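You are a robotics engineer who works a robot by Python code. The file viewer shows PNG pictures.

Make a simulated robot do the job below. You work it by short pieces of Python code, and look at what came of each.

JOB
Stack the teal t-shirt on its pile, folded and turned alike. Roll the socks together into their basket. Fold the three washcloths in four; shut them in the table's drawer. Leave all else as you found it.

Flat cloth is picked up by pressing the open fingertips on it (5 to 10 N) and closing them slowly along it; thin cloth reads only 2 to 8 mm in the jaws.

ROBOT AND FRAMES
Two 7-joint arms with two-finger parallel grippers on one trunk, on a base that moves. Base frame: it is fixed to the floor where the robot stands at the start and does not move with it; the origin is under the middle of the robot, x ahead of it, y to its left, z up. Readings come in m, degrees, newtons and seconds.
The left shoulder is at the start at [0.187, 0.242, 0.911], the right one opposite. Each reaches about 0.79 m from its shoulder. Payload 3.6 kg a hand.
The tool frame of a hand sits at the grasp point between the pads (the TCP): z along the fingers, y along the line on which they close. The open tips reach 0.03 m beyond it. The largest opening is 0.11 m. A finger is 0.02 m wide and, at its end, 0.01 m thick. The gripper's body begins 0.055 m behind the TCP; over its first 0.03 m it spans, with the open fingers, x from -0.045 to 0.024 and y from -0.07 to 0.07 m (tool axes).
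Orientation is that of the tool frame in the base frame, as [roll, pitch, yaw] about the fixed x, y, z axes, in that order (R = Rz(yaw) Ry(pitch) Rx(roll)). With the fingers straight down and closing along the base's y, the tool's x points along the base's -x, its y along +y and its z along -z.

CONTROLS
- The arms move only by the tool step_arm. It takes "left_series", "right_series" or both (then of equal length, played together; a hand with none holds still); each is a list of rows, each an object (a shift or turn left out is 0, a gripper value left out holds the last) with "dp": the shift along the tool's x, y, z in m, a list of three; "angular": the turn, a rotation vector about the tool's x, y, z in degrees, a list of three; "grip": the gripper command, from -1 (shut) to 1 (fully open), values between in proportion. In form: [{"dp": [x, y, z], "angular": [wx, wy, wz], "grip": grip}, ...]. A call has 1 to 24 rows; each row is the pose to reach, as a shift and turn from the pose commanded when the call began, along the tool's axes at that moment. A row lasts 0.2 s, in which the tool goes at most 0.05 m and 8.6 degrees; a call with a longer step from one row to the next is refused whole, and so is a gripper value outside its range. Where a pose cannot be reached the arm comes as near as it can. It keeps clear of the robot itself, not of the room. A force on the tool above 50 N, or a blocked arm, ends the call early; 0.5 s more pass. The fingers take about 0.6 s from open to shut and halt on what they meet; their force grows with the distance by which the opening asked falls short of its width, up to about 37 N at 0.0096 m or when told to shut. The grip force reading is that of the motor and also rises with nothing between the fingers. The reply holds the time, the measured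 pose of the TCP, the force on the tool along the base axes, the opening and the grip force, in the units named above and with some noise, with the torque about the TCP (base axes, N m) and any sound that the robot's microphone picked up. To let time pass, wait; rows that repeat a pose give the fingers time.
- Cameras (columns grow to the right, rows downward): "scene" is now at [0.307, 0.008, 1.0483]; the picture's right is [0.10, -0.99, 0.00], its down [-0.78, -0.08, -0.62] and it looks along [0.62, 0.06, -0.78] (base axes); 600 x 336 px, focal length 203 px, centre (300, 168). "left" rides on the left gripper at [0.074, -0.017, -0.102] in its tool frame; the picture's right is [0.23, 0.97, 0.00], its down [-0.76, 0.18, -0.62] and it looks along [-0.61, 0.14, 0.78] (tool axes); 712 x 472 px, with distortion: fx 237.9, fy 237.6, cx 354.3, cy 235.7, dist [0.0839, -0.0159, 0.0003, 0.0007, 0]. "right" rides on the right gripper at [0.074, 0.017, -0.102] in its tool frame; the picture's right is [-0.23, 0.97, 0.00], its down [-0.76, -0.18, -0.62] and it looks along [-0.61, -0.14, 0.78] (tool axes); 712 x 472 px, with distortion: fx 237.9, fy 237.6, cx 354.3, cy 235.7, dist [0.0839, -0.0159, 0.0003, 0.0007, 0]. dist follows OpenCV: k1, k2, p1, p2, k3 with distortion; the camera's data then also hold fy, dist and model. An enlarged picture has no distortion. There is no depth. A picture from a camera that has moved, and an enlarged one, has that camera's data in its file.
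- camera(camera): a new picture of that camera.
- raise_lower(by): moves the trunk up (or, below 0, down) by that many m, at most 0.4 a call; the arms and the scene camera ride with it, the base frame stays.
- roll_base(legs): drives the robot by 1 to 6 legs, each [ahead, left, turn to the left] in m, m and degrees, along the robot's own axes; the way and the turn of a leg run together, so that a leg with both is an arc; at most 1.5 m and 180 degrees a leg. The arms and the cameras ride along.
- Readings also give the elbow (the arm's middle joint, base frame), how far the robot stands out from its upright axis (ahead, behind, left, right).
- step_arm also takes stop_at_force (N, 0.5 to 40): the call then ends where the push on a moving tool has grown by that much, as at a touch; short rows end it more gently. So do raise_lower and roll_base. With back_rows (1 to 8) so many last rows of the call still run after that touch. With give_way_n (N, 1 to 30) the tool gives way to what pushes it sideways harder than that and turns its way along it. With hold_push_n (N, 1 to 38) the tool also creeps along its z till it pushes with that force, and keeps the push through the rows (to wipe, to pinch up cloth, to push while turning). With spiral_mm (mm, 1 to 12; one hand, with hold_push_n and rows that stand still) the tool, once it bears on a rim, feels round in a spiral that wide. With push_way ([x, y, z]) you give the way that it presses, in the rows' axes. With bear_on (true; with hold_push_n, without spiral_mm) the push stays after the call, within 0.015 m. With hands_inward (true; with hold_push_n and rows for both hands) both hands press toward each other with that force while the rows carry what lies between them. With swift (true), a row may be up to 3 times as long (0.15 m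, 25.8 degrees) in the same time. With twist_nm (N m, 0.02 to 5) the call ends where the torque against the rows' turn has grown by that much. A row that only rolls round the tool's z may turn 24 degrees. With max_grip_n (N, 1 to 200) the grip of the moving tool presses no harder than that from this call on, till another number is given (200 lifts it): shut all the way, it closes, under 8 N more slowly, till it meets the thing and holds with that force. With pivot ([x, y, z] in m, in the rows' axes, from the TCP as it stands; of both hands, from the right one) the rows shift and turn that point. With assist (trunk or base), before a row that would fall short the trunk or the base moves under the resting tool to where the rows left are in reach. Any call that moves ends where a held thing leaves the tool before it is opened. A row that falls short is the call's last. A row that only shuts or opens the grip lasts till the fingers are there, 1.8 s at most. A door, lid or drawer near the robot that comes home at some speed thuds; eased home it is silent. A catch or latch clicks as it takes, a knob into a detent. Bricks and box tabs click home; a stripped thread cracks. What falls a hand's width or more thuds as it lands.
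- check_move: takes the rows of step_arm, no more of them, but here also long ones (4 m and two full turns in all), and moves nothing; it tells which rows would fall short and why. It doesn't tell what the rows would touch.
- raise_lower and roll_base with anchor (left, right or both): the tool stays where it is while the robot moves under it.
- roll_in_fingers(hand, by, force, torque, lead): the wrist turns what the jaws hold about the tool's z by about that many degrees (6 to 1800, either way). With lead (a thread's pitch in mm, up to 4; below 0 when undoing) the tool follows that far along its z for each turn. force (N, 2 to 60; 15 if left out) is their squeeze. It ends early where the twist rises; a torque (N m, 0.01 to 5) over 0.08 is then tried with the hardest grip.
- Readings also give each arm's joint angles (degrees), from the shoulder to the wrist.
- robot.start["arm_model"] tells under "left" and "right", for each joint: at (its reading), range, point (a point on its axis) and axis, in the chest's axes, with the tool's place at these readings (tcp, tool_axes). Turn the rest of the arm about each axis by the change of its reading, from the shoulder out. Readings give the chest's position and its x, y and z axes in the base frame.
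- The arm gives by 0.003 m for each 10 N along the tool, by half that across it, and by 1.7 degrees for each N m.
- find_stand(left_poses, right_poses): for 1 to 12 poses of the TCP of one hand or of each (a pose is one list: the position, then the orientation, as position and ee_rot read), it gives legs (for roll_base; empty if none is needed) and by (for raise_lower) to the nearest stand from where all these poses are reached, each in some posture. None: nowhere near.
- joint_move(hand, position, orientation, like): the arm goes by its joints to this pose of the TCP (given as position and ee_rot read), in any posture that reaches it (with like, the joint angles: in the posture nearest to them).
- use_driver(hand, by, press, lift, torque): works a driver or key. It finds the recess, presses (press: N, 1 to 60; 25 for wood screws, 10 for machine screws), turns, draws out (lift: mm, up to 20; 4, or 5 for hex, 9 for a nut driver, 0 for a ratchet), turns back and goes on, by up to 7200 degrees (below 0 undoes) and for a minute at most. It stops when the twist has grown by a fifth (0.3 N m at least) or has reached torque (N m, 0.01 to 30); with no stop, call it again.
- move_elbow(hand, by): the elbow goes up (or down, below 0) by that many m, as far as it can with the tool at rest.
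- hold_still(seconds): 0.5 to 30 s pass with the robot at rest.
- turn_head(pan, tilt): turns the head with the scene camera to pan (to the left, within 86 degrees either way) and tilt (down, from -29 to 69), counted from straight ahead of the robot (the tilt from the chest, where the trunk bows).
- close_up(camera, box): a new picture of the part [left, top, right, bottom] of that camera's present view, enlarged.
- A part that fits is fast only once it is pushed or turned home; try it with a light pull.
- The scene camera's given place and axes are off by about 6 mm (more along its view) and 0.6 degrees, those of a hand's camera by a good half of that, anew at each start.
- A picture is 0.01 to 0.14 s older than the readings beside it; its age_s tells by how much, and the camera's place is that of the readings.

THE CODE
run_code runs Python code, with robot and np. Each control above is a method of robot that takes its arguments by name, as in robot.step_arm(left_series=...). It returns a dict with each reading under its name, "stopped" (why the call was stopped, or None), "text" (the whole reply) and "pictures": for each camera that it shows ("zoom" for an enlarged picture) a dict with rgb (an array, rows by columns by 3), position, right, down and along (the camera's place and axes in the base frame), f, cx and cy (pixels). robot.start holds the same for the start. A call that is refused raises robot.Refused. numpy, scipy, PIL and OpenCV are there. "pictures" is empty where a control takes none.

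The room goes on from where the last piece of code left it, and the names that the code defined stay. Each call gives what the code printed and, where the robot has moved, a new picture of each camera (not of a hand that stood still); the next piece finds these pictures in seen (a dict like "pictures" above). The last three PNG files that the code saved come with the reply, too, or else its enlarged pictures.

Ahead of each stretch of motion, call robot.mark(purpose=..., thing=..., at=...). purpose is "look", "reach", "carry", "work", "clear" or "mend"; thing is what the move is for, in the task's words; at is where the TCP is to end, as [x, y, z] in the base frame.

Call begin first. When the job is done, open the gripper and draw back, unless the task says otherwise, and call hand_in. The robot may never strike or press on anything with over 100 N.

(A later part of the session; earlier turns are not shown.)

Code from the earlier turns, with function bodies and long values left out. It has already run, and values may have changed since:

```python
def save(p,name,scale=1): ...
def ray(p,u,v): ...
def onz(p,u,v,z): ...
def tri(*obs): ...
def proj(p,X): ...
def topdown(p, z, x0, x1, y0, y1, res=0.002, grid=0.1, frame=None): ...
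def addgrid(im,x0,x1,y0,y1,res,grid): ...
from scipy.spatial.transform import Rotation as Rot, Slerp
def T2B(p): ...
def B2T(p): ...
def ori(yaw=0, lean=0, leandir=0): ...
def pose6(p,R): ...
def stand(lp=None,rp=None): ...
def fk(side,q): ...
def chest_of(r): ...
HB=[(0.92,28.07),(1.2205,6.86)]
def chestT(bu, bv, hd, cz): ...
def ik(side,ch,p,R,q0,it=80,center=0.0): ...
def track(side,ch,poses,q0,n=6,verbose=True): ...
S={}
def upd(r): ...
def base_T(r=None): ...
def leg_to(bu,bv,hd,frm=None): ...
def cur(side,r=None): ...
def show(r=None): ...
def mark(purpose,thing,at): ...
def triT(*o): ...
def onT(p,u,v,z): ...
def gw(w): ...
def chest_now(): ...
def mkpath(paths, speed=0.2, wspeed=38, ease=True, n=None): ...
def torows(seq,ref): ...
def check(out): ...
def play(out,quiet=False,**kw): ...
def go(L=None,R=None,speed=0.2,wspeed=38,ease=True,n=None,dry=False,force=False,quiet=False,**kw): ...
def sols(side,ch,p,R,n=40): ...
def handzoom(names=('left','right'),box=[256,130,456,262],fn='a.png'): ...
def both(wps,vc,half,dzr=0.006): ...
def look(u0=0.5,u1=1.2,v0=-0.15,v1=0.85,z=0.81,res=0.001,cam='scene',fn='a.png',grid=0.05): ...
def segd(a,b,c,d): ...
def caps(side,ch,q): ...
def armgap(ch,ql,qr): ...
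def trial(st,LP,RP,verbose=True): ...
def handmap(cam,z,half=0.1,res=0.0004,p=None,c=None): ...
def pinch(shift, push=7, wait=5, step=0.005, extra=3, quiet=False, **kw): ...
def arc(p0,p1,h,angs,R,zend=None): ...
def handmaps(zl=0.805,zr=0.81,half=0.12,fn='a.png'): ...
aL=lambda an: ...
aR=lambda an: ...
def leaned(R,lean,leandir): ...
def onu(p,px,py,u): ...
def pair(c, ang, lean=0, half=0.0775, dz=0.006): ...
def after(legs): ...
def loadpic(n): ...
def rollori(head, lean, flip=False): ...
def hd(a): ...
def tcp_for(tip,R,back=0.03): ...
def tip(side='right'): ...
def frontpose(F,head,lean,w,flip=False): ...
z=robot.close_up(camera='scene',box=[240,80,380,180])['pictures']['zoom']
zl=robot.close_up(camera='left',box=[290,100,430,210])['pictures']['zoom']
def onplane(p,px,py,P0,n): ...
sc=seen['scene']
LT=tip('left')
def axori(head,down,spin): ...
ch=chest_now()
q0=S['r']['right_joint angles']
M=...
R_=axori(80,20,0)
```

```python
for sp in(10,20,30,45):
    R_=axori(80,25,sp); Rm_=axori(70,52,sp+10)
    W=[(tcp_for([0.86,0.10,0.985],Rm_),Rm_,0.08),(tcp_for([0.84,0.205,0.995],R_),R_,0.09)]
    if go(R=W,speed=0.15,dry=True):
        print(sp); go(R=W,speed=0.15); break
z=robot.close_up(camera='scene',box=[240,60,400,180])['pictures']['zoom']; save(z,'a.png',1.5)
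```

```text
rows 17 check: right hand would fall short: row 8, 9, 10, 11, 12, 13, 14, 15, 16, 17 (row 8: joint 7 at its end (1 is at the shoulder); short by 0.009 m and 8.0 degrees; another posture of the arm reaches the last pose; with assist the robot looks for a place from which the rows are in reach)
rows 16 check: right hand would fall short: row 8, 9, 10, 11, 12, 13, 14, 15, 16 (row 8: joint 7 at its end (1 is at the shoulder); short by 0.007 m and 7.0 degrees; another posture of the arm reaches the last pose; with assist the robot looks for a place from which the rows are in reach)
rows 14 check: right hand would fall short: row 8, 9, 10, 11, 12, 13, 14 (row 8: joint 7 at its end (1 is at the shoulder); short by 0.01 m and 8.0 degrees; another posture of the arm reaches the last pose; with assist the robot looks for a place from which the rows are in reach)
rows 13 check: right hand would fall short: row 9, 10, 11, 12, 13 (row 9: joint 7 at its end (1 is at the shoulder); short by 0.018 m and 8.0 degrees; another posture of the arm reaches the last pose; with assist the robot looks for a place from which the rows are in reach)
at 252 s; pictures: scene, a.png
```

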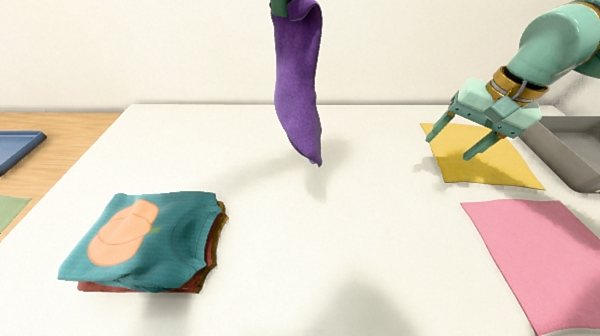

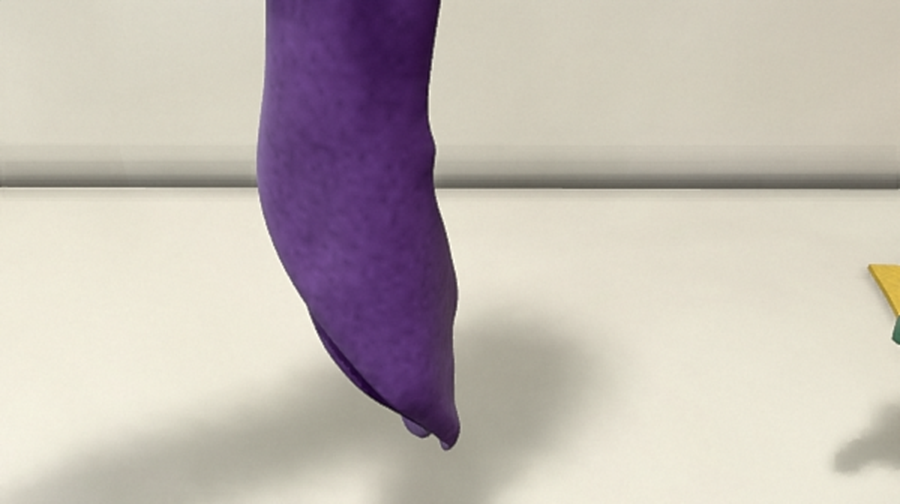

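```python
M=np.array([0.86,0.38,0.98])
for head in(55,62,70):
    R_=axori(head,28,0)
    for seed in([60,25,-55,126,-150,60,170],[80,35,-80,126,-150,40,170],[45,15,-41,126,-150,75,165]):
        q,err,el=ik('right',ch,tcp_for(M,R_),R_,seed)
        print(head,q.round(),round(err,4),el.round(2))
        if err<0.002:
            for dn,sp in((28,-150),(10,-250),(0,-340)):
                R2=axori(head,dn,sp); 
                for f in np.linspace(0.1,1,10):
                    q2=q.copy(); 
                q[6]=np.clip(q[6]+(-150 if sp==-150 else -95),-170,170)
                q,err,el=ik('right',ch,tcp_for(M,R2),R2,q); print('    ',dn,sp,q.round(),round(err,4),el.round(2))
```

```text
55 [  56.   25.  -45.  126. -150.   77.  170.] 0.0388 [ 0.69 -0.03  0.92]
55 [  54.   22.  -44.  128. -158.   83.  170.] 0.0243 [ 0.69 -0.01  0.91]
55 [  53.   23.  -41.  125. -150.   79.  165.] 0.0431 [ 0.69 -0.02  0.91]
62 [  55.   22.  -46.  127. -157.   81.  170.] 0.0 [ 0.69 -0.01  0.91]
     28 -150 [  55.   22.  -46.  127. -157.   81.   20.] 0.0001 [ 0.69 -0.01  0.91]
     10 -250 [  39.   24.  -41.  128. -152.   54.  -83.] 0.0001 [ 0.63 -0.02  0.86]
     0 -340 [  36.   27.  -44.  126. -146.   33. -170.] 0.0 [ 0.61 -0.04  0.86]
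62 [  55.   22.  -46.  127. -157.   81.  170.] 0.0 [ 0.69 -0.01  0.91]
     28 -150 [  55.   22.  -46.  127. -157.   81.   20.] 0.0001 [ 0.69 -0.01  0.91]
     10 -250 [  39.   23.  -41.  128. -152.   54.  -83.] 0.0001 [ 0.63 -0.02  0.86]
     0 -340 [  36.   27.  -44.  126. -146.   33. -170.] 0.0 [ 0.61 -0.04  0.86]
62 [  53.   20.  -43.  128. -158.   84.  167.] 0.0001 [ 0.69 -0.    0.9 ]
     28 -150 [  53.   20.  -43.  128. -158.   84.   17.] 0.0002 [ 0.69 -0.    0.9 ]
     10 -250 [  37.   21.  -38.  128. -152.   57.  -87.] 0.0001 [ 0.62 -0.01  0.86]
     0 -340 [  36.   27.  -44.  126. -146.   33. -170.] 0.0 [ 0.61 -0.04  0.86]
70 [  64.   30.  -53.  123. -138.   67.  169.] 0.0001 [ 0.71 -0.05  0.96]
     28 -150 [  64.   30.  -53.  123. -138.   67.   19.] 0.0001 [ 0.71 -0.05  0.96]
     10 -250 [  49.   32.  -49.  123. -132.   42.  -85.] 0.0001 [ 0.66 -0.06  0.91]
     0 -340 [  52.   37.  -59.  121. -124.   17. -170.] 0.0001 [ 0.66 -0.08  0.92]
70 [  65.   31.  -55.  123. -137.   65.  171.] 0.0001 [ 0.71 -0.05  0.96]
     28 -150 [  65.   31.  -55.  123. -137.   65.   21.] 0.0002 [ 0.71 -0.05  0.96]
     10 -250 [  51.   33.  -51.  123. -132.   40.  -83.] 0.0001 [ 0.66 -0.06  0.91]
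     0 -340 [  52.   37.  -59.  121. -124.   17. -170.] 0.0001 [ 0.66 -0.08  0.92]
70 [  54.   22.  -42.  123. -145.   80.  157.] 0.0001 [ 0.69 -0.01  0.91]
     28 -150 [  54.   22.  -42.  123. -145.   80.    7.] 0.0001 [ 0.69 -0.01  0.91]
     10 -250 [  39.   21.  -35.  123. -135.   57. -101.] 0.0001 [ 0.63 -0.01  0.86]
     0 -340 [  52.   37.  -59.  121. -124.   17. -170.] 0.0 [ 0.66 -0.08  0.92]
at 252 s; pictures: none, as the robot has not moved
```

```python
M=np.array([0.87,0.40,0.99]); done=False
for head,sp in((62,10),(58,15),(55,25),(50,30)):
    R_=axori(head,28,sp); Rm_=axori(head-8,55,sp+25)
    W=[(tcp_for([0.86,0.16,0.98],Rm_),Rm_,0.08),(tcp_for(M-hd(head)*0.125+[0,0,0.02],R_),R_,0.09)]
    LW=[([0.86,0.40,1.235],),([0.885,0.445,1.235],)]
    if go(L=LW,R=W,speed=0.1,dry=True):
        print(head,sp); go(L=LW,R=W,speed=0.1); break
z=robot.close_up(camera='scene',box=[190,40,370,170])['pictures']['zoom']; save(z,'a.png',1.5)
```

```text
rows 15 check: every row is in reach
62 10
t 255.8 stopped: None base [0.377 0.324 0.2  ] chest z 1.1204
  left [0.8852 0.4448 1.2349] z [-0.  0. -1.] x [0.5  0.87 0.  ] F [-0.3 -0.1 -0.3] w 0.0049 gf 37.2 q [141, 19, -94, 69, -116, 145, 57]
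  right [0.7996 0.2672 1.0243] z [ 0.42  0.78 -0.47] x [-0.37 -0.33 -0.87] F [-0.4 -1.1  0.2] w 0.0896 gf 0.2 q [97, 58, -85, 144, -137, 44, -141]
  >> left joints allow a turn about the tool's z of: [230.0, -120.0]
  >> right joints allow a turn about the tool's z of: [360.0, -80.0]
at 256 s; pictures: scene, right, left, a.png
```

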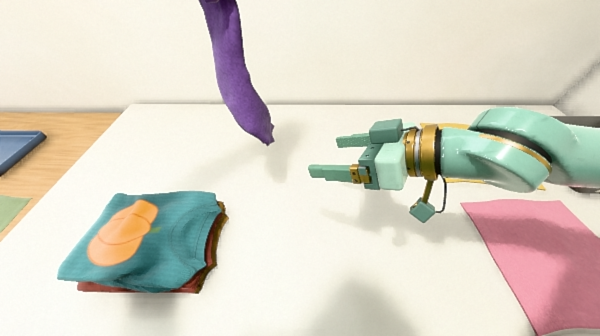

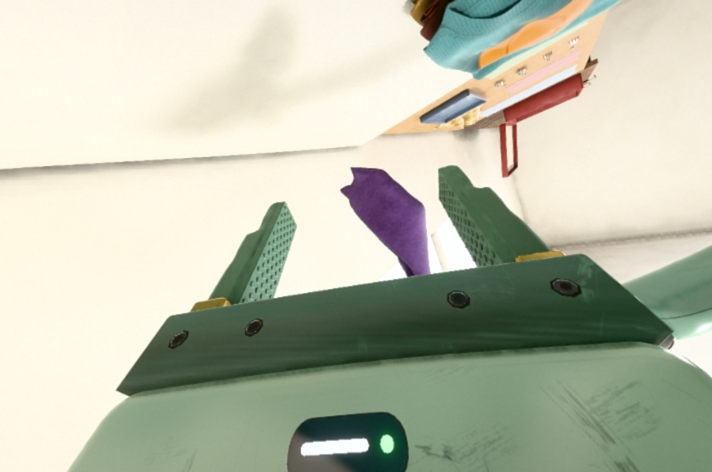

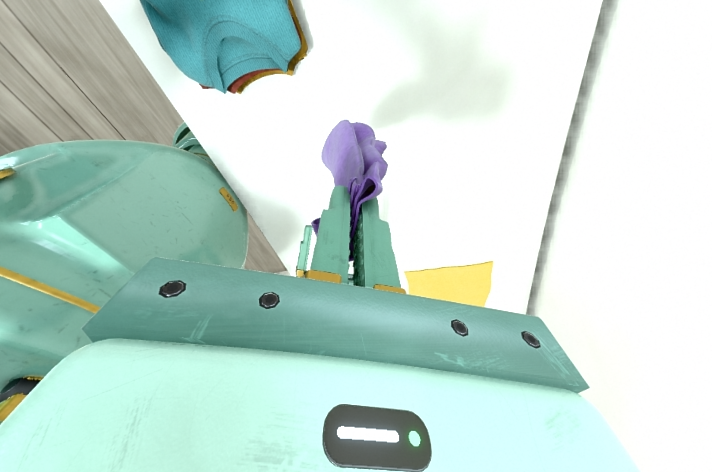

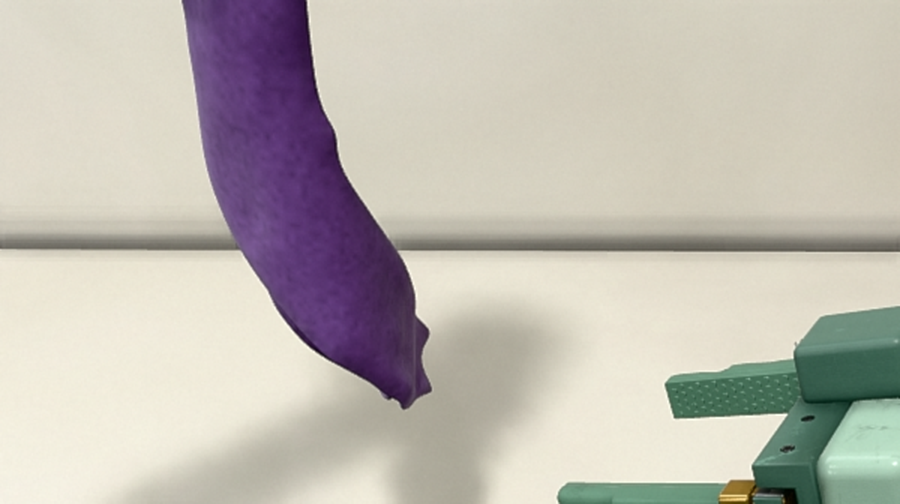

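```python
zr=robot.close_up(camera='right',box=[290,150,490,283])['pictures']['zoom']; save(zr,'b.png',1.3)
z=robot.close_up(camera='scene',box=[205,75,325,160])['pictures']['zoom']; save(z,'a.png',1.5)
```

```text
at 257 s; pictures: b.png, a.png
```

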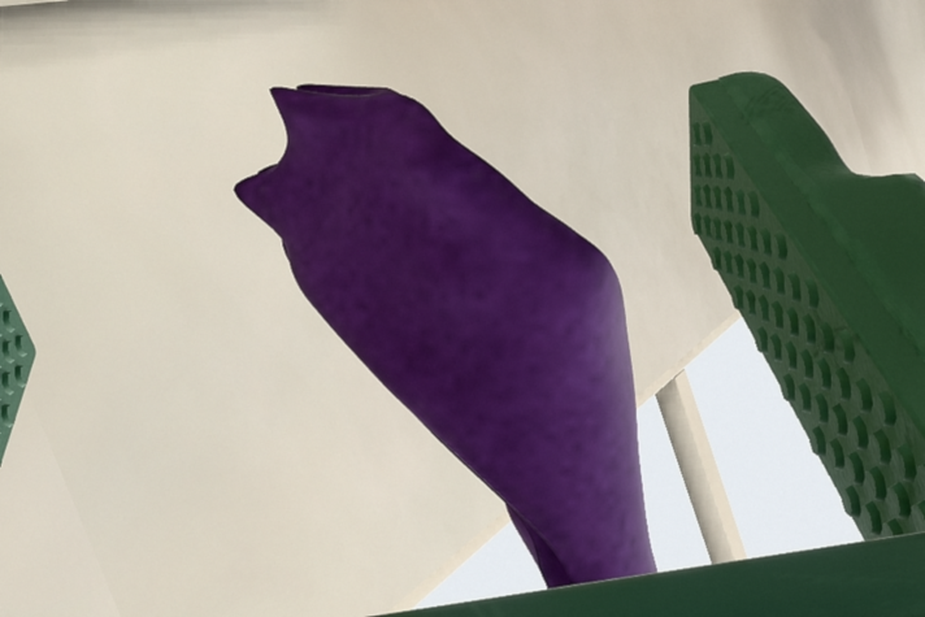

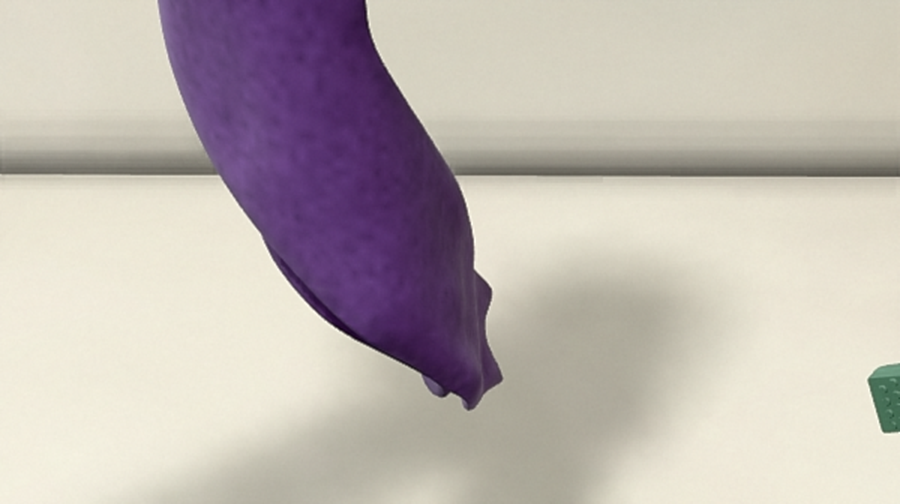

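```python
zr2=robot.close_up(camera='right',box=[290,150,490,283])['pictures']['zoom']
z2=robot.close_up(camera='scene',box=[205,75,325,160])['pictures']['zoom']
print(np.abs(zr2['rgb'].astype(int)-zr['rgb']).mean(),np.abs(z2['rgb'].astype(int)-z['rgb']).mean())
for b in((272,88),(235,189),(298,87),(260,172),(405,96),(292,270),(610,260)):
    print(b)
    for a in((473,408),(502,378),(492,292),(440,395),(424,378),(455,178),(330,325)):
        X,e=triT((z,a[0]/1.5,a[1]/1.5),(zr,b[0]/1.3,b[1]/1.3))
        if e[0]<0.008: print('    ',a,X,e)
save(zr2,'b.png',1.3); save(z2,'a.png',1.5)
```

```text
13.210023654642223 0.945477843915344
(272, 88)
     (473, 408) [0.8856 0.3922 0.9728] [0.0056, 0.0056]
     (502, 378) [0.8864 0.3845 0.9778] [0.0014, 0.0014]
     (440, 395) [0.8954 0.4052 0.9704] [0.0061, 0.0061]
     (424, 378) [0.9029 0.4127 0.9699] [0.0046, 0.0046]
     (330, 325) [0.9383 0.4553 0.9637] [0.0033, 0.0033]
(235, 189)
     (492, 292) [0.912  0.3886 0.9955] [0.0011, 0.0011]
(298, 87)
     (473, 408) [0.8796 0.392  0.9762] [0.0038, 0.0038]
     (502, 378) [0.8803 0.3843 0.9812] [0.003, 0.003]
     (440, 395) [0.889  0.4048 0.9741] [0.0042, 0.0042]
     (424, 378) [0.8961 0.4122 0.9738] [0.0027, 0.0027]
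     (330, 325) [0.9295 0.4537 0.9685] [0.0011, 0.0011]
(260, 172)
     (502, 378) [0.8847 0.3789 0.99  ] [0.0077, 0.0077]
     (492, 292) [0.9063 0.3895 0.9962] [0.0045, 0.0045]
(405, 96)
     (473, 408) [0.8559 0.3899 0.9918] [0.0016, 0.0016]
     (502, 378) [0.8565 0.3822 0.9965] [0.0079, 0.0079]
     (440, 395) [0.8634 0.4018 0.9906] [0.0016, 0.0016]
     (424, 378) [0.869  0.4083 0.991 ] [0.0032, 0.0032]
     (330, 325) [0.8949 0.4455 0.989 ] [0.0056, 0.0056]
(292, 270)
     (492, 292) [0.8924 0.3819 1.0164] [0.004, 0.004]
(610, 260)
     (473, 408) [0.8133 0.3789 1.0361] [0.0017, 0.0017]
     (502, 378) [0.815  0.3729 1.0391] [0.0036, 0.0036]
     (440, 395) [0.8177 0.3883 1.0372] [0.0019, 0.0019]
     (424, 378) [0.8212 0.3935 1.0387] [0.0007, 0.0007]
     (330, 325) [0.8362 0.4219 1.0432] [0.0008, 0.0008]
at 257 s; pictures: b.png, a.png
```

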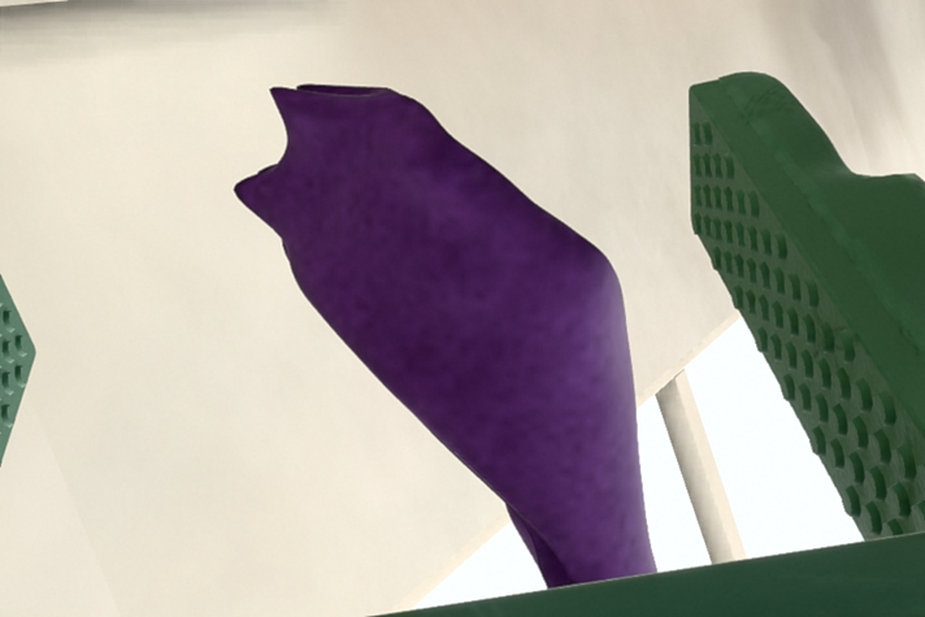

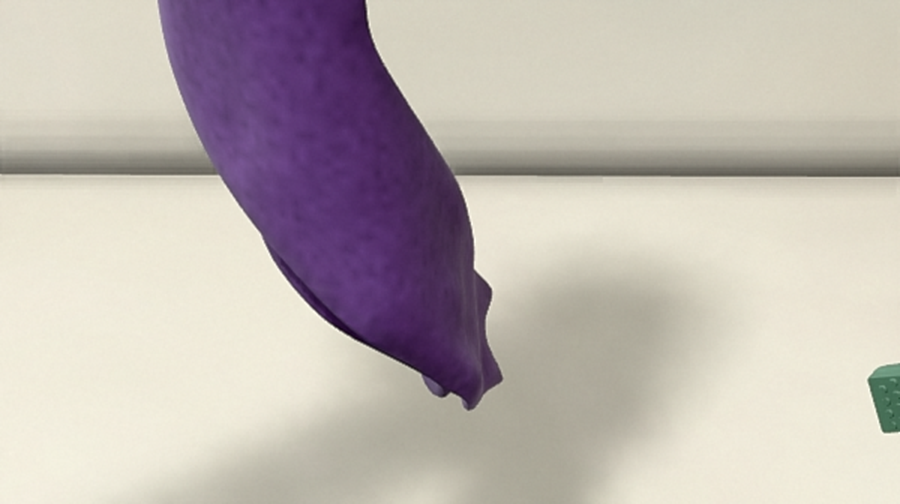

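```python
go(L=[([0.895,0.415,1.228],ori(180)),([0.903,0.386,1.218],ori(118))],speed=0.1,wspeed=32)
upd(robot.hold_still(seconds=1.0))
zr=robot.close_up(camera='right',box=[280,120,480,253])['pictures']['zoom']; save(zr,'b.png',1.3)
z=robot.close_up(camera='scene',box=[190,70,330,170])['pictures']['zoom']; save(z,'a.png',1.5)
```

```text
t 261.1 stopped: None base [0.377 0.324 0.2  ] chest z 1.1204
  left [0.9028 0.3857 1.2181] z [-0.  0. -1.] x [ 0.47 -0.88 -0.  ] F [ 0.1  0.1 -0.5] w 0.0049 gf 37.3 q [143, 8, -102, 60, -101, 133, -59]
  right [0.7999 0.2669 1.0243] z [ 0.42  0.78 -0.47] x [-0.37 -0.33 -0.87] F [-0.4 -1.1  0.3] w 0.0896 gf 0.1 q [97, 58, -85, 144, -137, 44, -141]
  >> left joints allow a turn about the tool's z of: [110.0, -250.0]
at 262 s; pictures: scene, left, b.png, a.png
```

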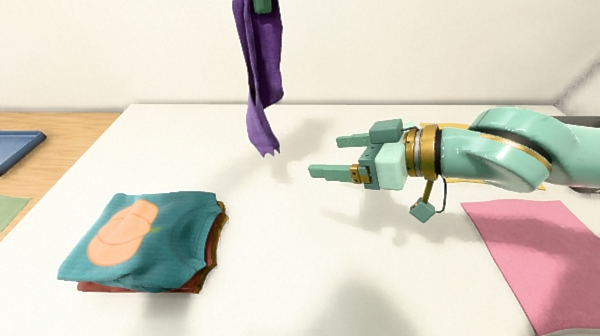

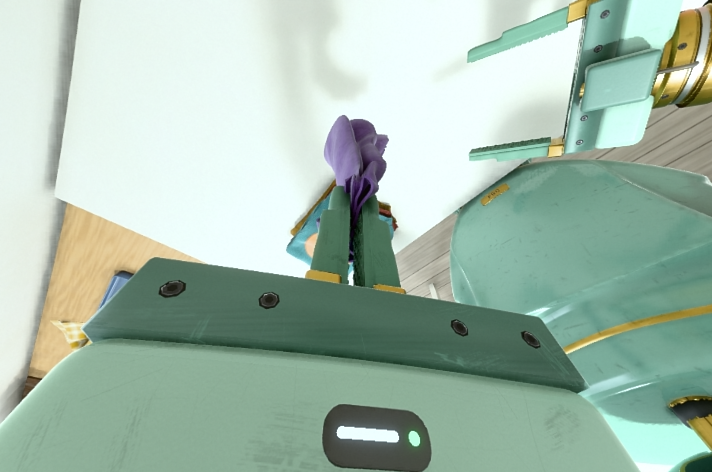

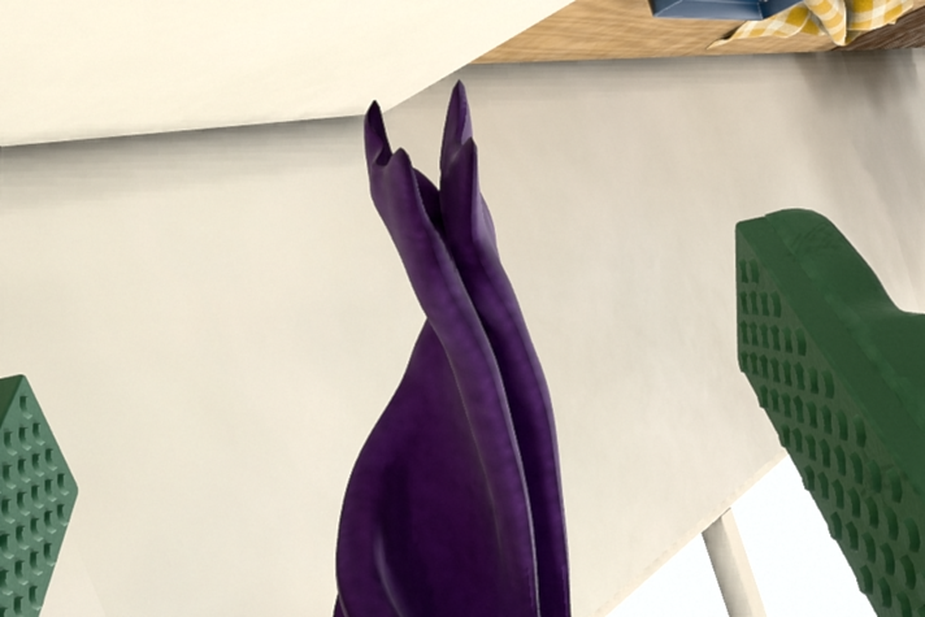

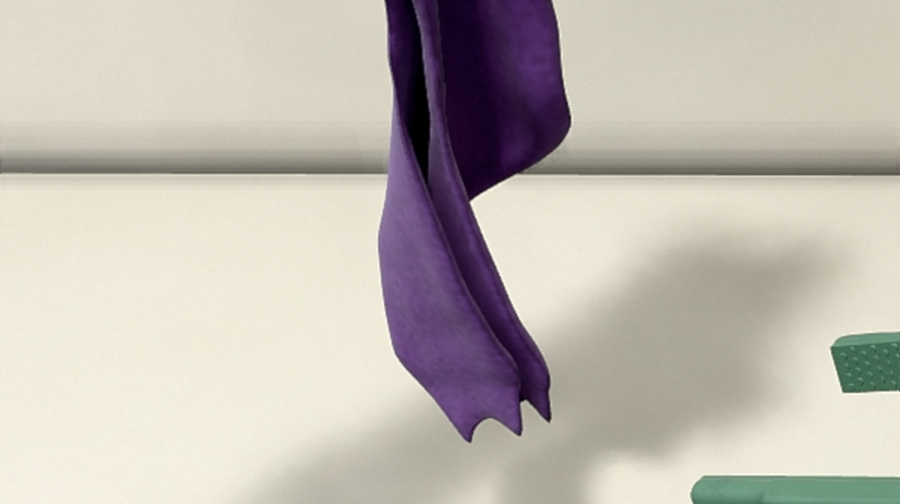

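```python
A=triT((z,470/1.5,442/1.5),(zr,460/1.3,81/1.3)); B=triT((z,520/1.5,434/1.5),(zr,471/1.3,139/1.3)); C=triT((z,549/1.5,421/1.5),(zr,400/1.3,148/1.3))
print(A,B,C)
print('inner corner near',triT((z,516/1.5,372/1.5),(zr,490/1.3,255/1.3)))
for a,b in(((455,255),(551,420)),((420,170),(565,560))): print(triT((z,a[0]/1.5,a[1]/1.5),(zr,b[0]/1.3,b[1]/1.3)))
print(tip('right'),tip('left'))
```

```text
(array([0.8482, 0.4025, 0.961 ]), [0.0013, 0.0013]) (array([0.8373, 0.3799, 0.9772]), [0.0015, 0.0015]) (array([0.8475, 0.3698, 0.9741]), [0.0014, 0.0014])
inner corner near (array([0.8437, 0.3803, 1.0013]), [0.0033, 0.0033])
(array([0.8557, 0.3994, 1.0422]), [0.0055, 0.0055])
(array([0.8644, 0.4055, 1.0744]), [0.0011, 0.0011])
[0.81233704 0.29026837 1.01014778] [0.90281011 0.38599752 1.18810005]
at 262 s; pictures: none, as the robot has not moved
```

```python
M=np.array([0.856,0.402,0.980]); HEAD=63
R_=axori(HEAD,33,5); a_=R_.apply([0,0,1])
mark('reach','socks',tcp_for(M,R_))
go(R=[(tcp_for(M-a_*0.075,R_),R_,0.06),(tcp_for(M,R_),R_,0.05)],speed=0.08)
zr=robot.close_up(camera='right',box=[270,110,470,243])['pictures']['zoom']; save(zr,'b.png',1.3)
z=robot.close_up(camera='scene',box=[200,80,340,180])['pictures']['zoom']; save(z,'a.png',1.5)
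```

```text
t 264.5 stopped: None base [0.377 0.324 0.2  ] chest z 1.1212
  left [0.903  0.386  1.2181] z [-0.  0. -1.] x [ 0.47 -0.88 -0.  ] F [ 0.1 -0.  -0.2] w 0.0049 gf 36.9 q [143, 8, -102, 60, -101, 133, -59]
  right [0.845  0.3796 0.996 ] z [ 0.39  0.75 -0.54] x [-0.32 -0.44 -0.84] F [-0.5 -1.1  0.6] w 0.0507 gf 0.0 q [99, 32, -90, 125, -145, 51, -141]
  >> right joints allow a turn about the tool's z of: [360.0, -80.0]
at 264 s; pictures: scene, right, b.png, a.png
```

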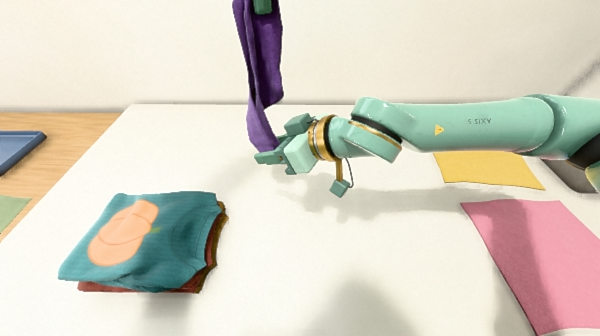

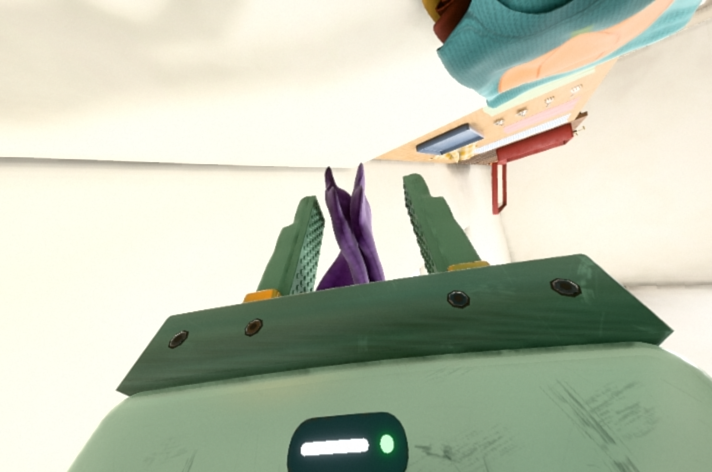

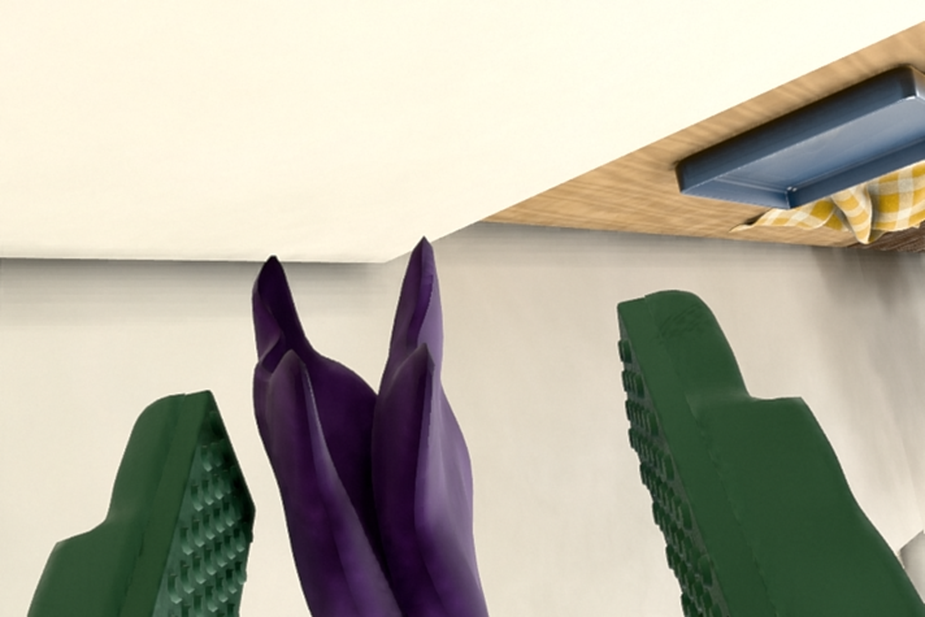

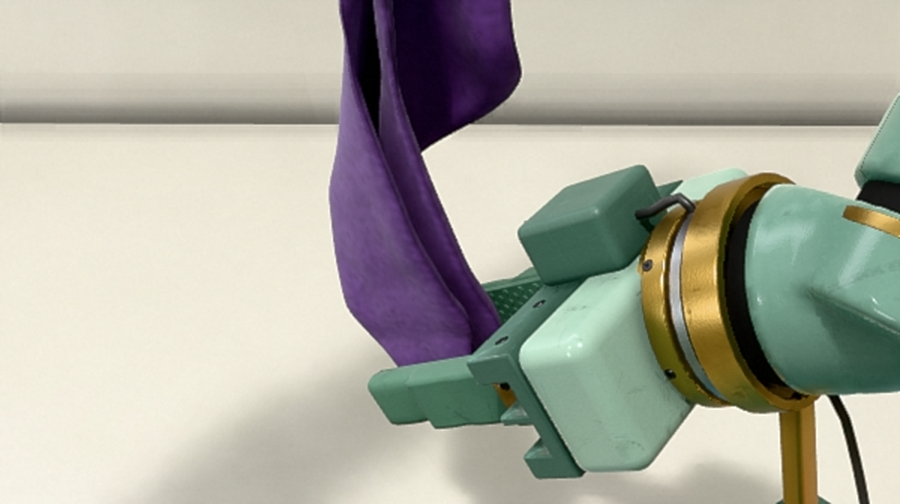

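```python
p,R_=cur('right')
mark('work','socks',p)
go(R=[(p+R_.apply([0,-0.004,0]),R_,0.012),(None,None,0.0),(None,None,0.0),(None,None,0.0)],n=6,ease=False,quiet=True)
go(L=[([0.888,0.402,1.216],ori(180)),([0.869,0.424,1.216],ori(243))],speed=0.1,wspeed=38)
zr=robot.close_up(camera='right',box=[270,130,470,263])['pictures']['zoom']; save(zr,'b.png',1.1)
z=robot.close_up(camera='scene',box=[150,0,400,180])['pictures']['zoom']; save(z,'a.png',1.7)
```

```text
t 270.7 stopped: None base [0.377 0.324 0.2  ] chest z 1.1204
  left [0.8689 0.4244 1.2158] z [-0.01 -0.   -1.  ] x [ 0.46  0.89 -0.01] F [ 0.1 -0.2 -0.2] w 0.0048 gf 36.9 q [138, 20, -88, 76, -116, 143, 69]
  right [0.8485 0.377  0.9958] z [ 0.38  0.75 -0.54] x [-0.32 -0.44 -0.84] F [-0.4 -1.   0.3] w 0.0036 gf 37.0 q [99, 32, -90, 124, -144, 50, -142]
  >> left joints allow a turn about the tool's z of: [240.0, -110.0]
at 271 s; pictures: scene, right, left, b.png, a.png
```

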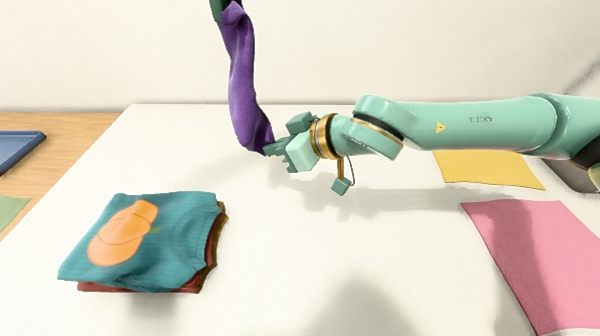

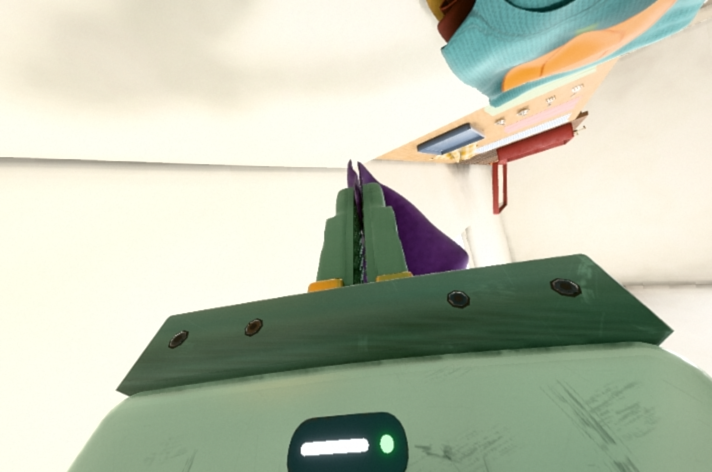

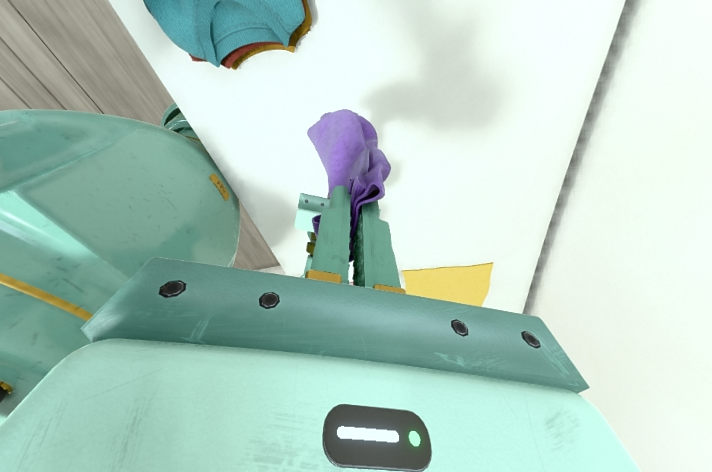

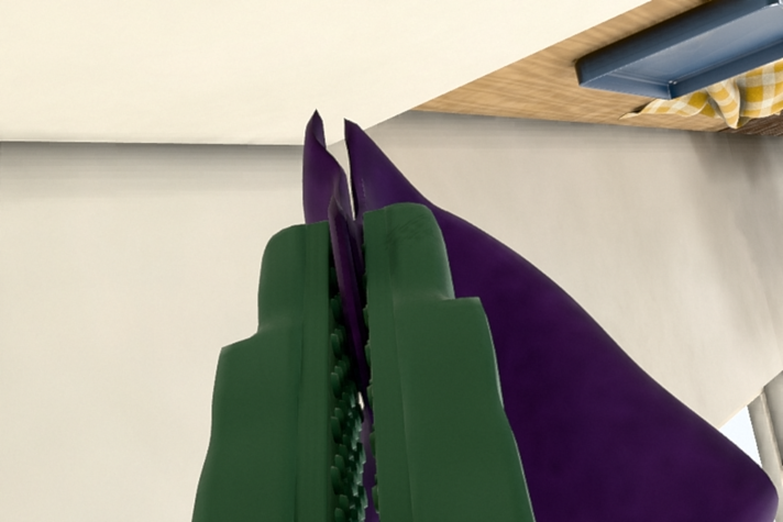

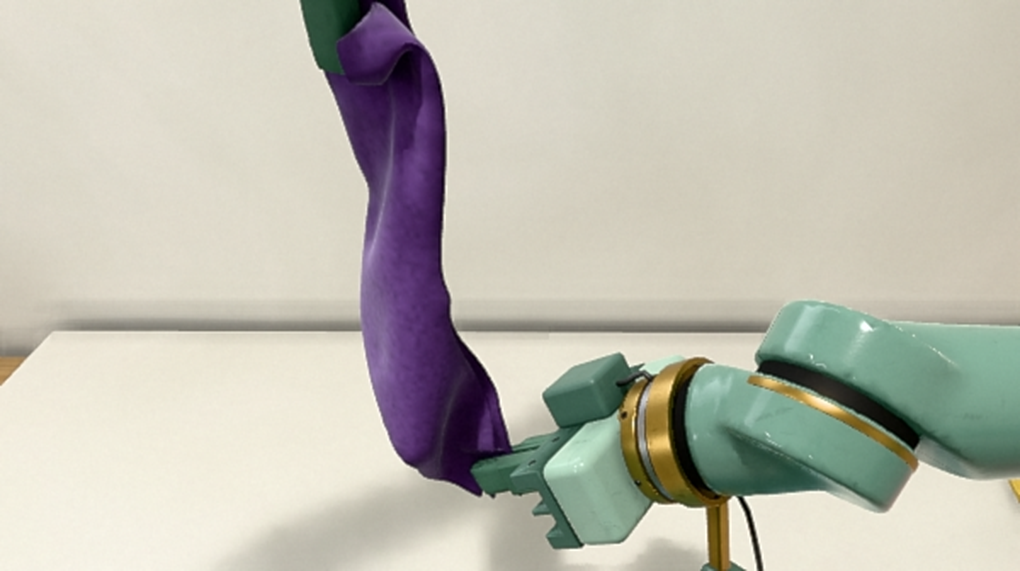

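```python
M=tip('right'); L0=cur('left')[0]; f_=np.array([0.247,0.485,0.839]); oLw=ori(243); print(M)
def wind(steps,**kw):
    # steps: (spin, down, head, Mpos, left tcp, left ori)
    RW=[];LW=[]
    for sp,dn,h,Mp,lp,lo in steps:
        R_=axori(h,dn,sp); RW.append((tcp_for(Mp,R_),R_)); LW.append((lp,lo))
    return go(L=LW,R=RW,speed=0.1,wspeed=40,**kw)
def pics(bs=[170,20,390,180],br=[270,130,470,263]):
    zr=robot.close_up(camera='right',box=br)['pictures']['zoom']; save(zr,'b.png',1.1)
    z=robot.close_up(camera='scene',box=bs)['pictures']['zoom']; save(z,'a.png',1.7); return z,zr
wind([(65,33,63,M,L0+f_*0.002,oLw),(125,33,63,M,L0-f_*0.010,oLw),(170,33,63,M,L0-f_*0.024,oLw)])
z,zr=pics()
```

```text
[0.85999669 0.39946659 0.9796159 ]
t 275.7 stopped: None base [0.377 0.324 0.2  ] chest z 1.1204
  left [0.8633 0.4129 1.1957] z [ 0. -0. -1.] x [ 0.45  0.89 -0.  ] F [ 0.1 -0.2 -0.6] w 0.0048 gf 37.0 q [134, 20, -85, 80, -116, 140, 75]
  right [0.8489 0.3776 0.9967] z [ 0.38  0.75 -0.55] x [0.09 0.56 0.82] F [-0.5 -0.9  0.6] w 0.0036 gf 37.4 q [61, 18, -49, 124, -158, 88, -21]
  >> left joints allow a turn about the tool's z of: [250.0, -110.0]
  >> right joints allow a turn about the tool's z of: [200.0, -250.0]
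at 276 s; pictures: scene, right, left, b.png, a.png
```

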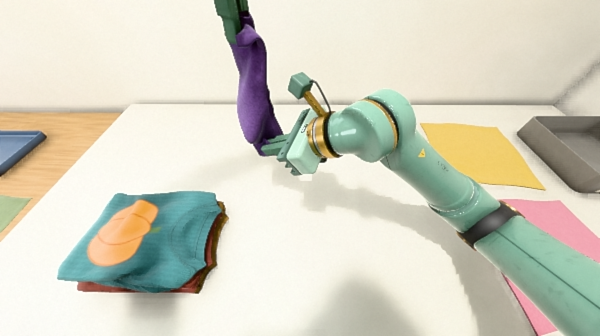

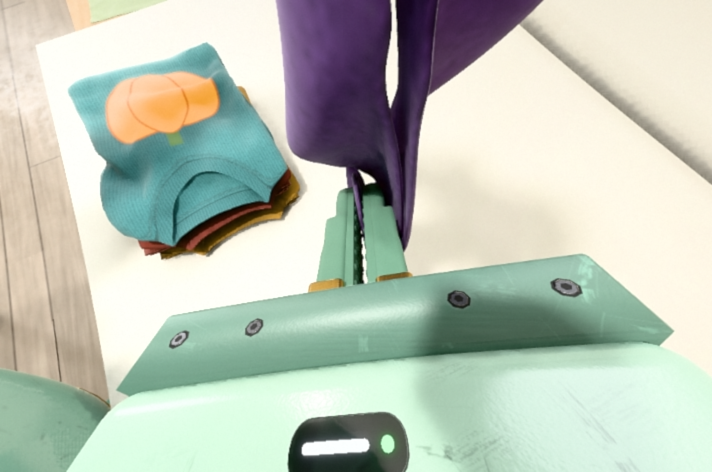

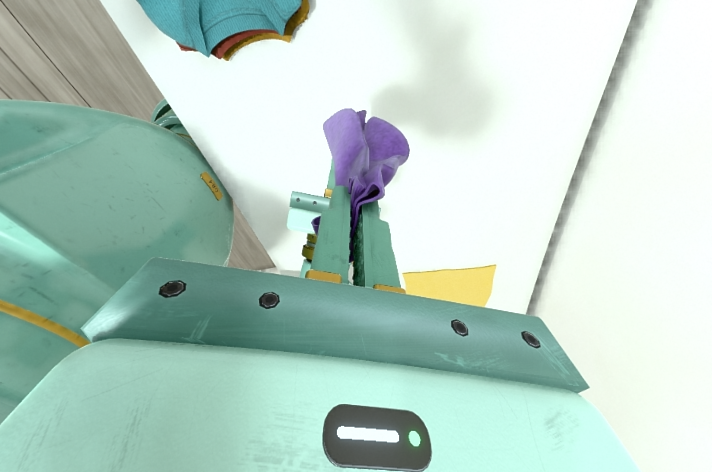

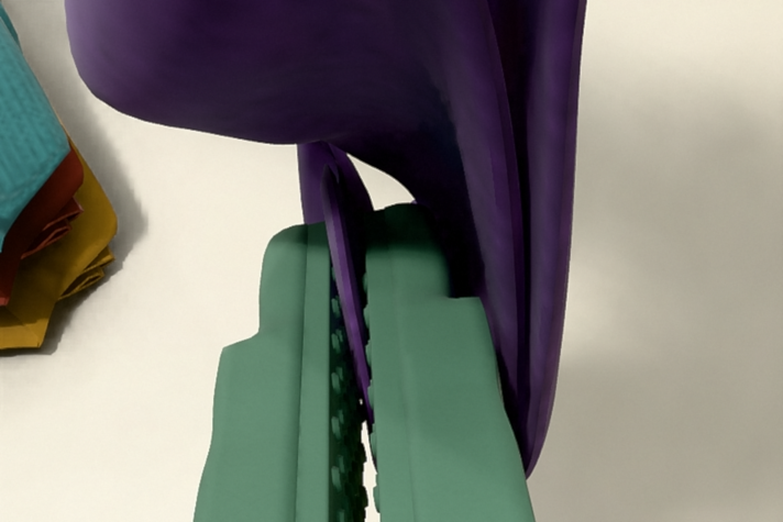

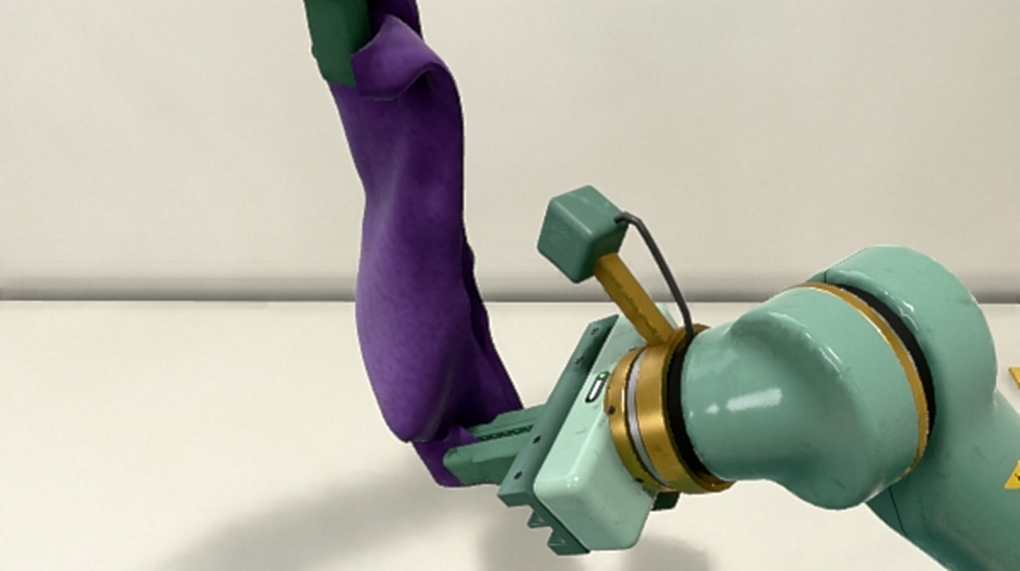

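```python
print(B2T(S['r']['right_elbow']))
upd(robot.raise_lower(by=0.09)); show(); print(B2T(S['r']['right_elbow']))
M=tip('right'); L1=cur('left')[0]; print(M,L1-M)
wind([(215,32,63,M,L1-f_*0.010,oLw),(260,30,63,M,L1-f_*0.024+hd(63)*0.004,oLw)])
print(B2T(S['r']['right_elbow']))
z,zr=pics([170,40,390,190])
```

```text
[0.71897291 0.00937815 0.9309    ]
t 277.6 stopped: None base [0.377 0.324 0.2  ] chest z 1.21
  left [0.8636 0.4123 1.2842] z [ 0.01 -0.   -1.  ] x [0.45 0.89 0.  ] F [ 0.2  0.  -0.8] w 0.0048 gf 37.9 q [135, 17, -98, 72, -104, 130, 73]
  right [0.8496 0.378  1.0847] z [ 0.38  0.75 -0.55] x [0.08 0.56 0.82] F [-0.4 -0.9  0.7] w 0.0036 gf 37.0 q [66, 24, -59, 117, -147, 74, -13]
[ 0.7082638  -0.01737936  1.068     ]
[0.86100318 0.40038407 1.06827633] [0.00255486 0.01192086 0.21592367]
t 281.0 stopped: None base [0.377 0.324 0.2  ] chest z 1.2109
  left [0.8589 0.4048 1.2654] z [-0.01  0.   -1.  ] x [ 0.45  0.89 -0.  ] F [ 0.4 -0.2 -1.5] w 0.0048 gf 37.2 q [132, 17, -96, 76, -104, 128, 77]
  right [0.8485 0.3766 1.0852] z [ 0.39  0.77 -0.5 ] x [ 0.92 -0.37  0.15] F [-0.4 -0.8  1.6] w 0.0036 gf 36.6 q [51, 15, -43, 118, -157, 86, 61]
  >> left joints allow a turn about the tool's z of: [250.0, -100.0]
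  >> right joints allow a turn about the tool's z of: [120.0, -330.0]
[0.67413527 0.02496262 1.0009    ]
at 281 s; pictures: scene, right, left, b.png, a.png
```

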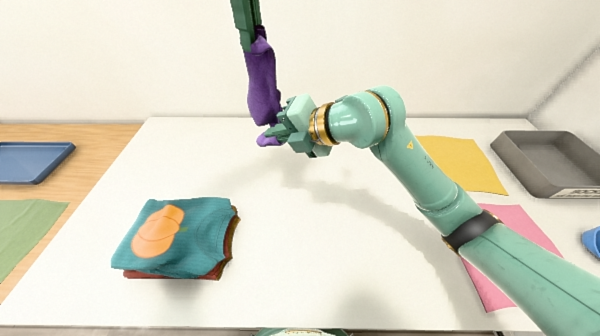

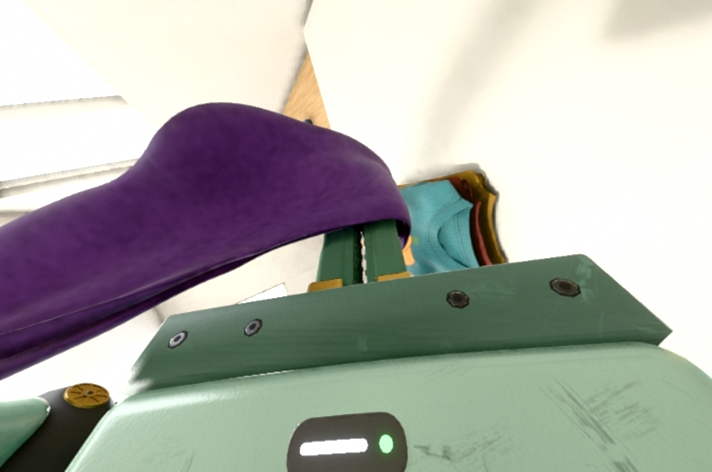

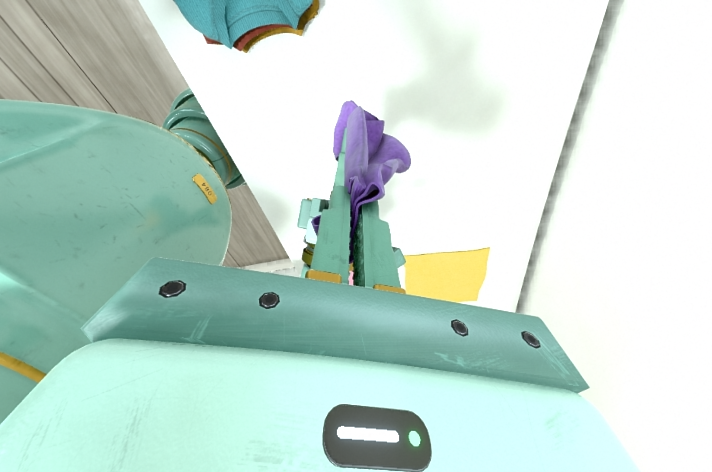

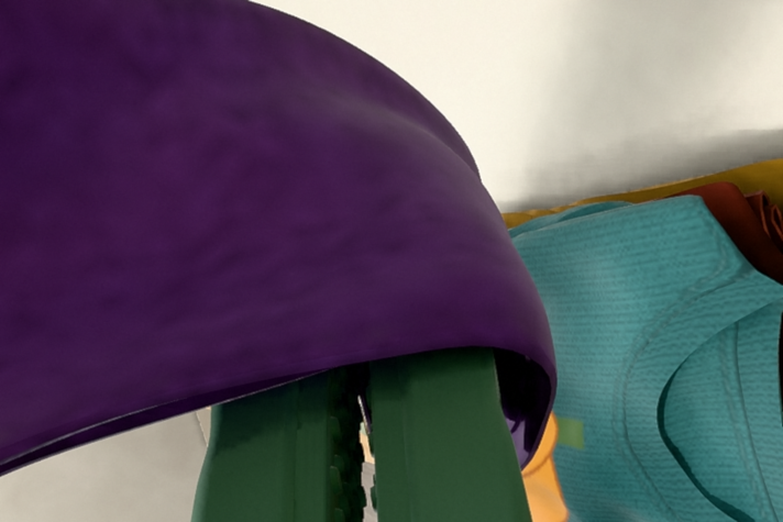

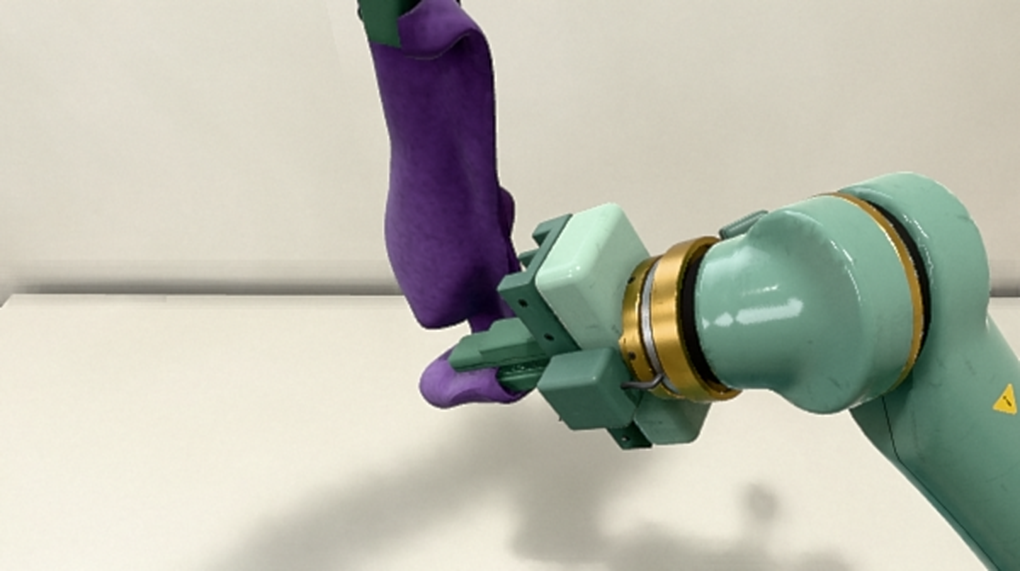

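```python
from scipy.optimize import least_squares
HB.append((1.2109,np.degrees(np.arcsin(-S['r']['chest axes'][0][2]/np.cos(np.radians(24.2))))))
print(HB[-1])
ch=chest_now()
def straight(Mp,down):
    c,C=ch
    def res(x):
        p,R,pts,_=fk('right',[*x,0,0,0]); zt=C@R[:,2]; t=c+C@p+0.03*zt
        return np.r_[t-Mp,0.3*(zt[2]+np.sin(np.radians(down)))]
    s=least_squares(res,[90,35,-90,115]); p,R,pts,_=fk('right',[*s.x,0,0,0]); zt=C@R[:,2]
    return s.x.round(1),round(np.degrees(np.arctan2(zt[1],zt[0])),2),(c+C@pts[3]).round(3),round(s.cost,8)
for dn in(20,10,5,0): print(dn,straight(M,dn))
for Mp in([0.90,0.40,1.068],[0.93,0.38,1.068]): print(Mp,straight(np.array(Mp),8))
```

```text
(1.2109, np.float64(8.01632902862481))
20 (array([ 106.5,   32.3, -113.5,  110.6]), np.float64(76.8), array([ 0.724, -0.058,  1.242]), np.float64(0.0))
10 (array([ 88.2,  36.7, -98.2, 110.6]), np.float64(75.83), array([ 0.711, -0.077,  1.162]), np.float64(0.0))
5 (array([ 78.2,  37.2, -89.6, 110.6]), np.float64(74.48), array([ 0.699, -0.079,  1.122]), np.float64(0.0))
0 (array([ 67.8,  36.5, -80.7, 110.6]), np.float64(72.5), array([ 0.683, -0.076,  1.081]), np.float64(0.0))
[0.9, 0.4, 1.068] (array([ 84.3,  34.6, -93.8, 104.5]), np.float64(71.44), array([ 0.713, -0.067,  1.145]), np.float64(0.0))
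[0.93, 0.38, 1.068] (array([ 84. ,  35.8, -92.7, 101.6]), np.float64(67.32), array([ 0.71 , -0.072,  1.145]), np.float64(0.0))
at 281 s; pictures: none, as the robot has not moved
```

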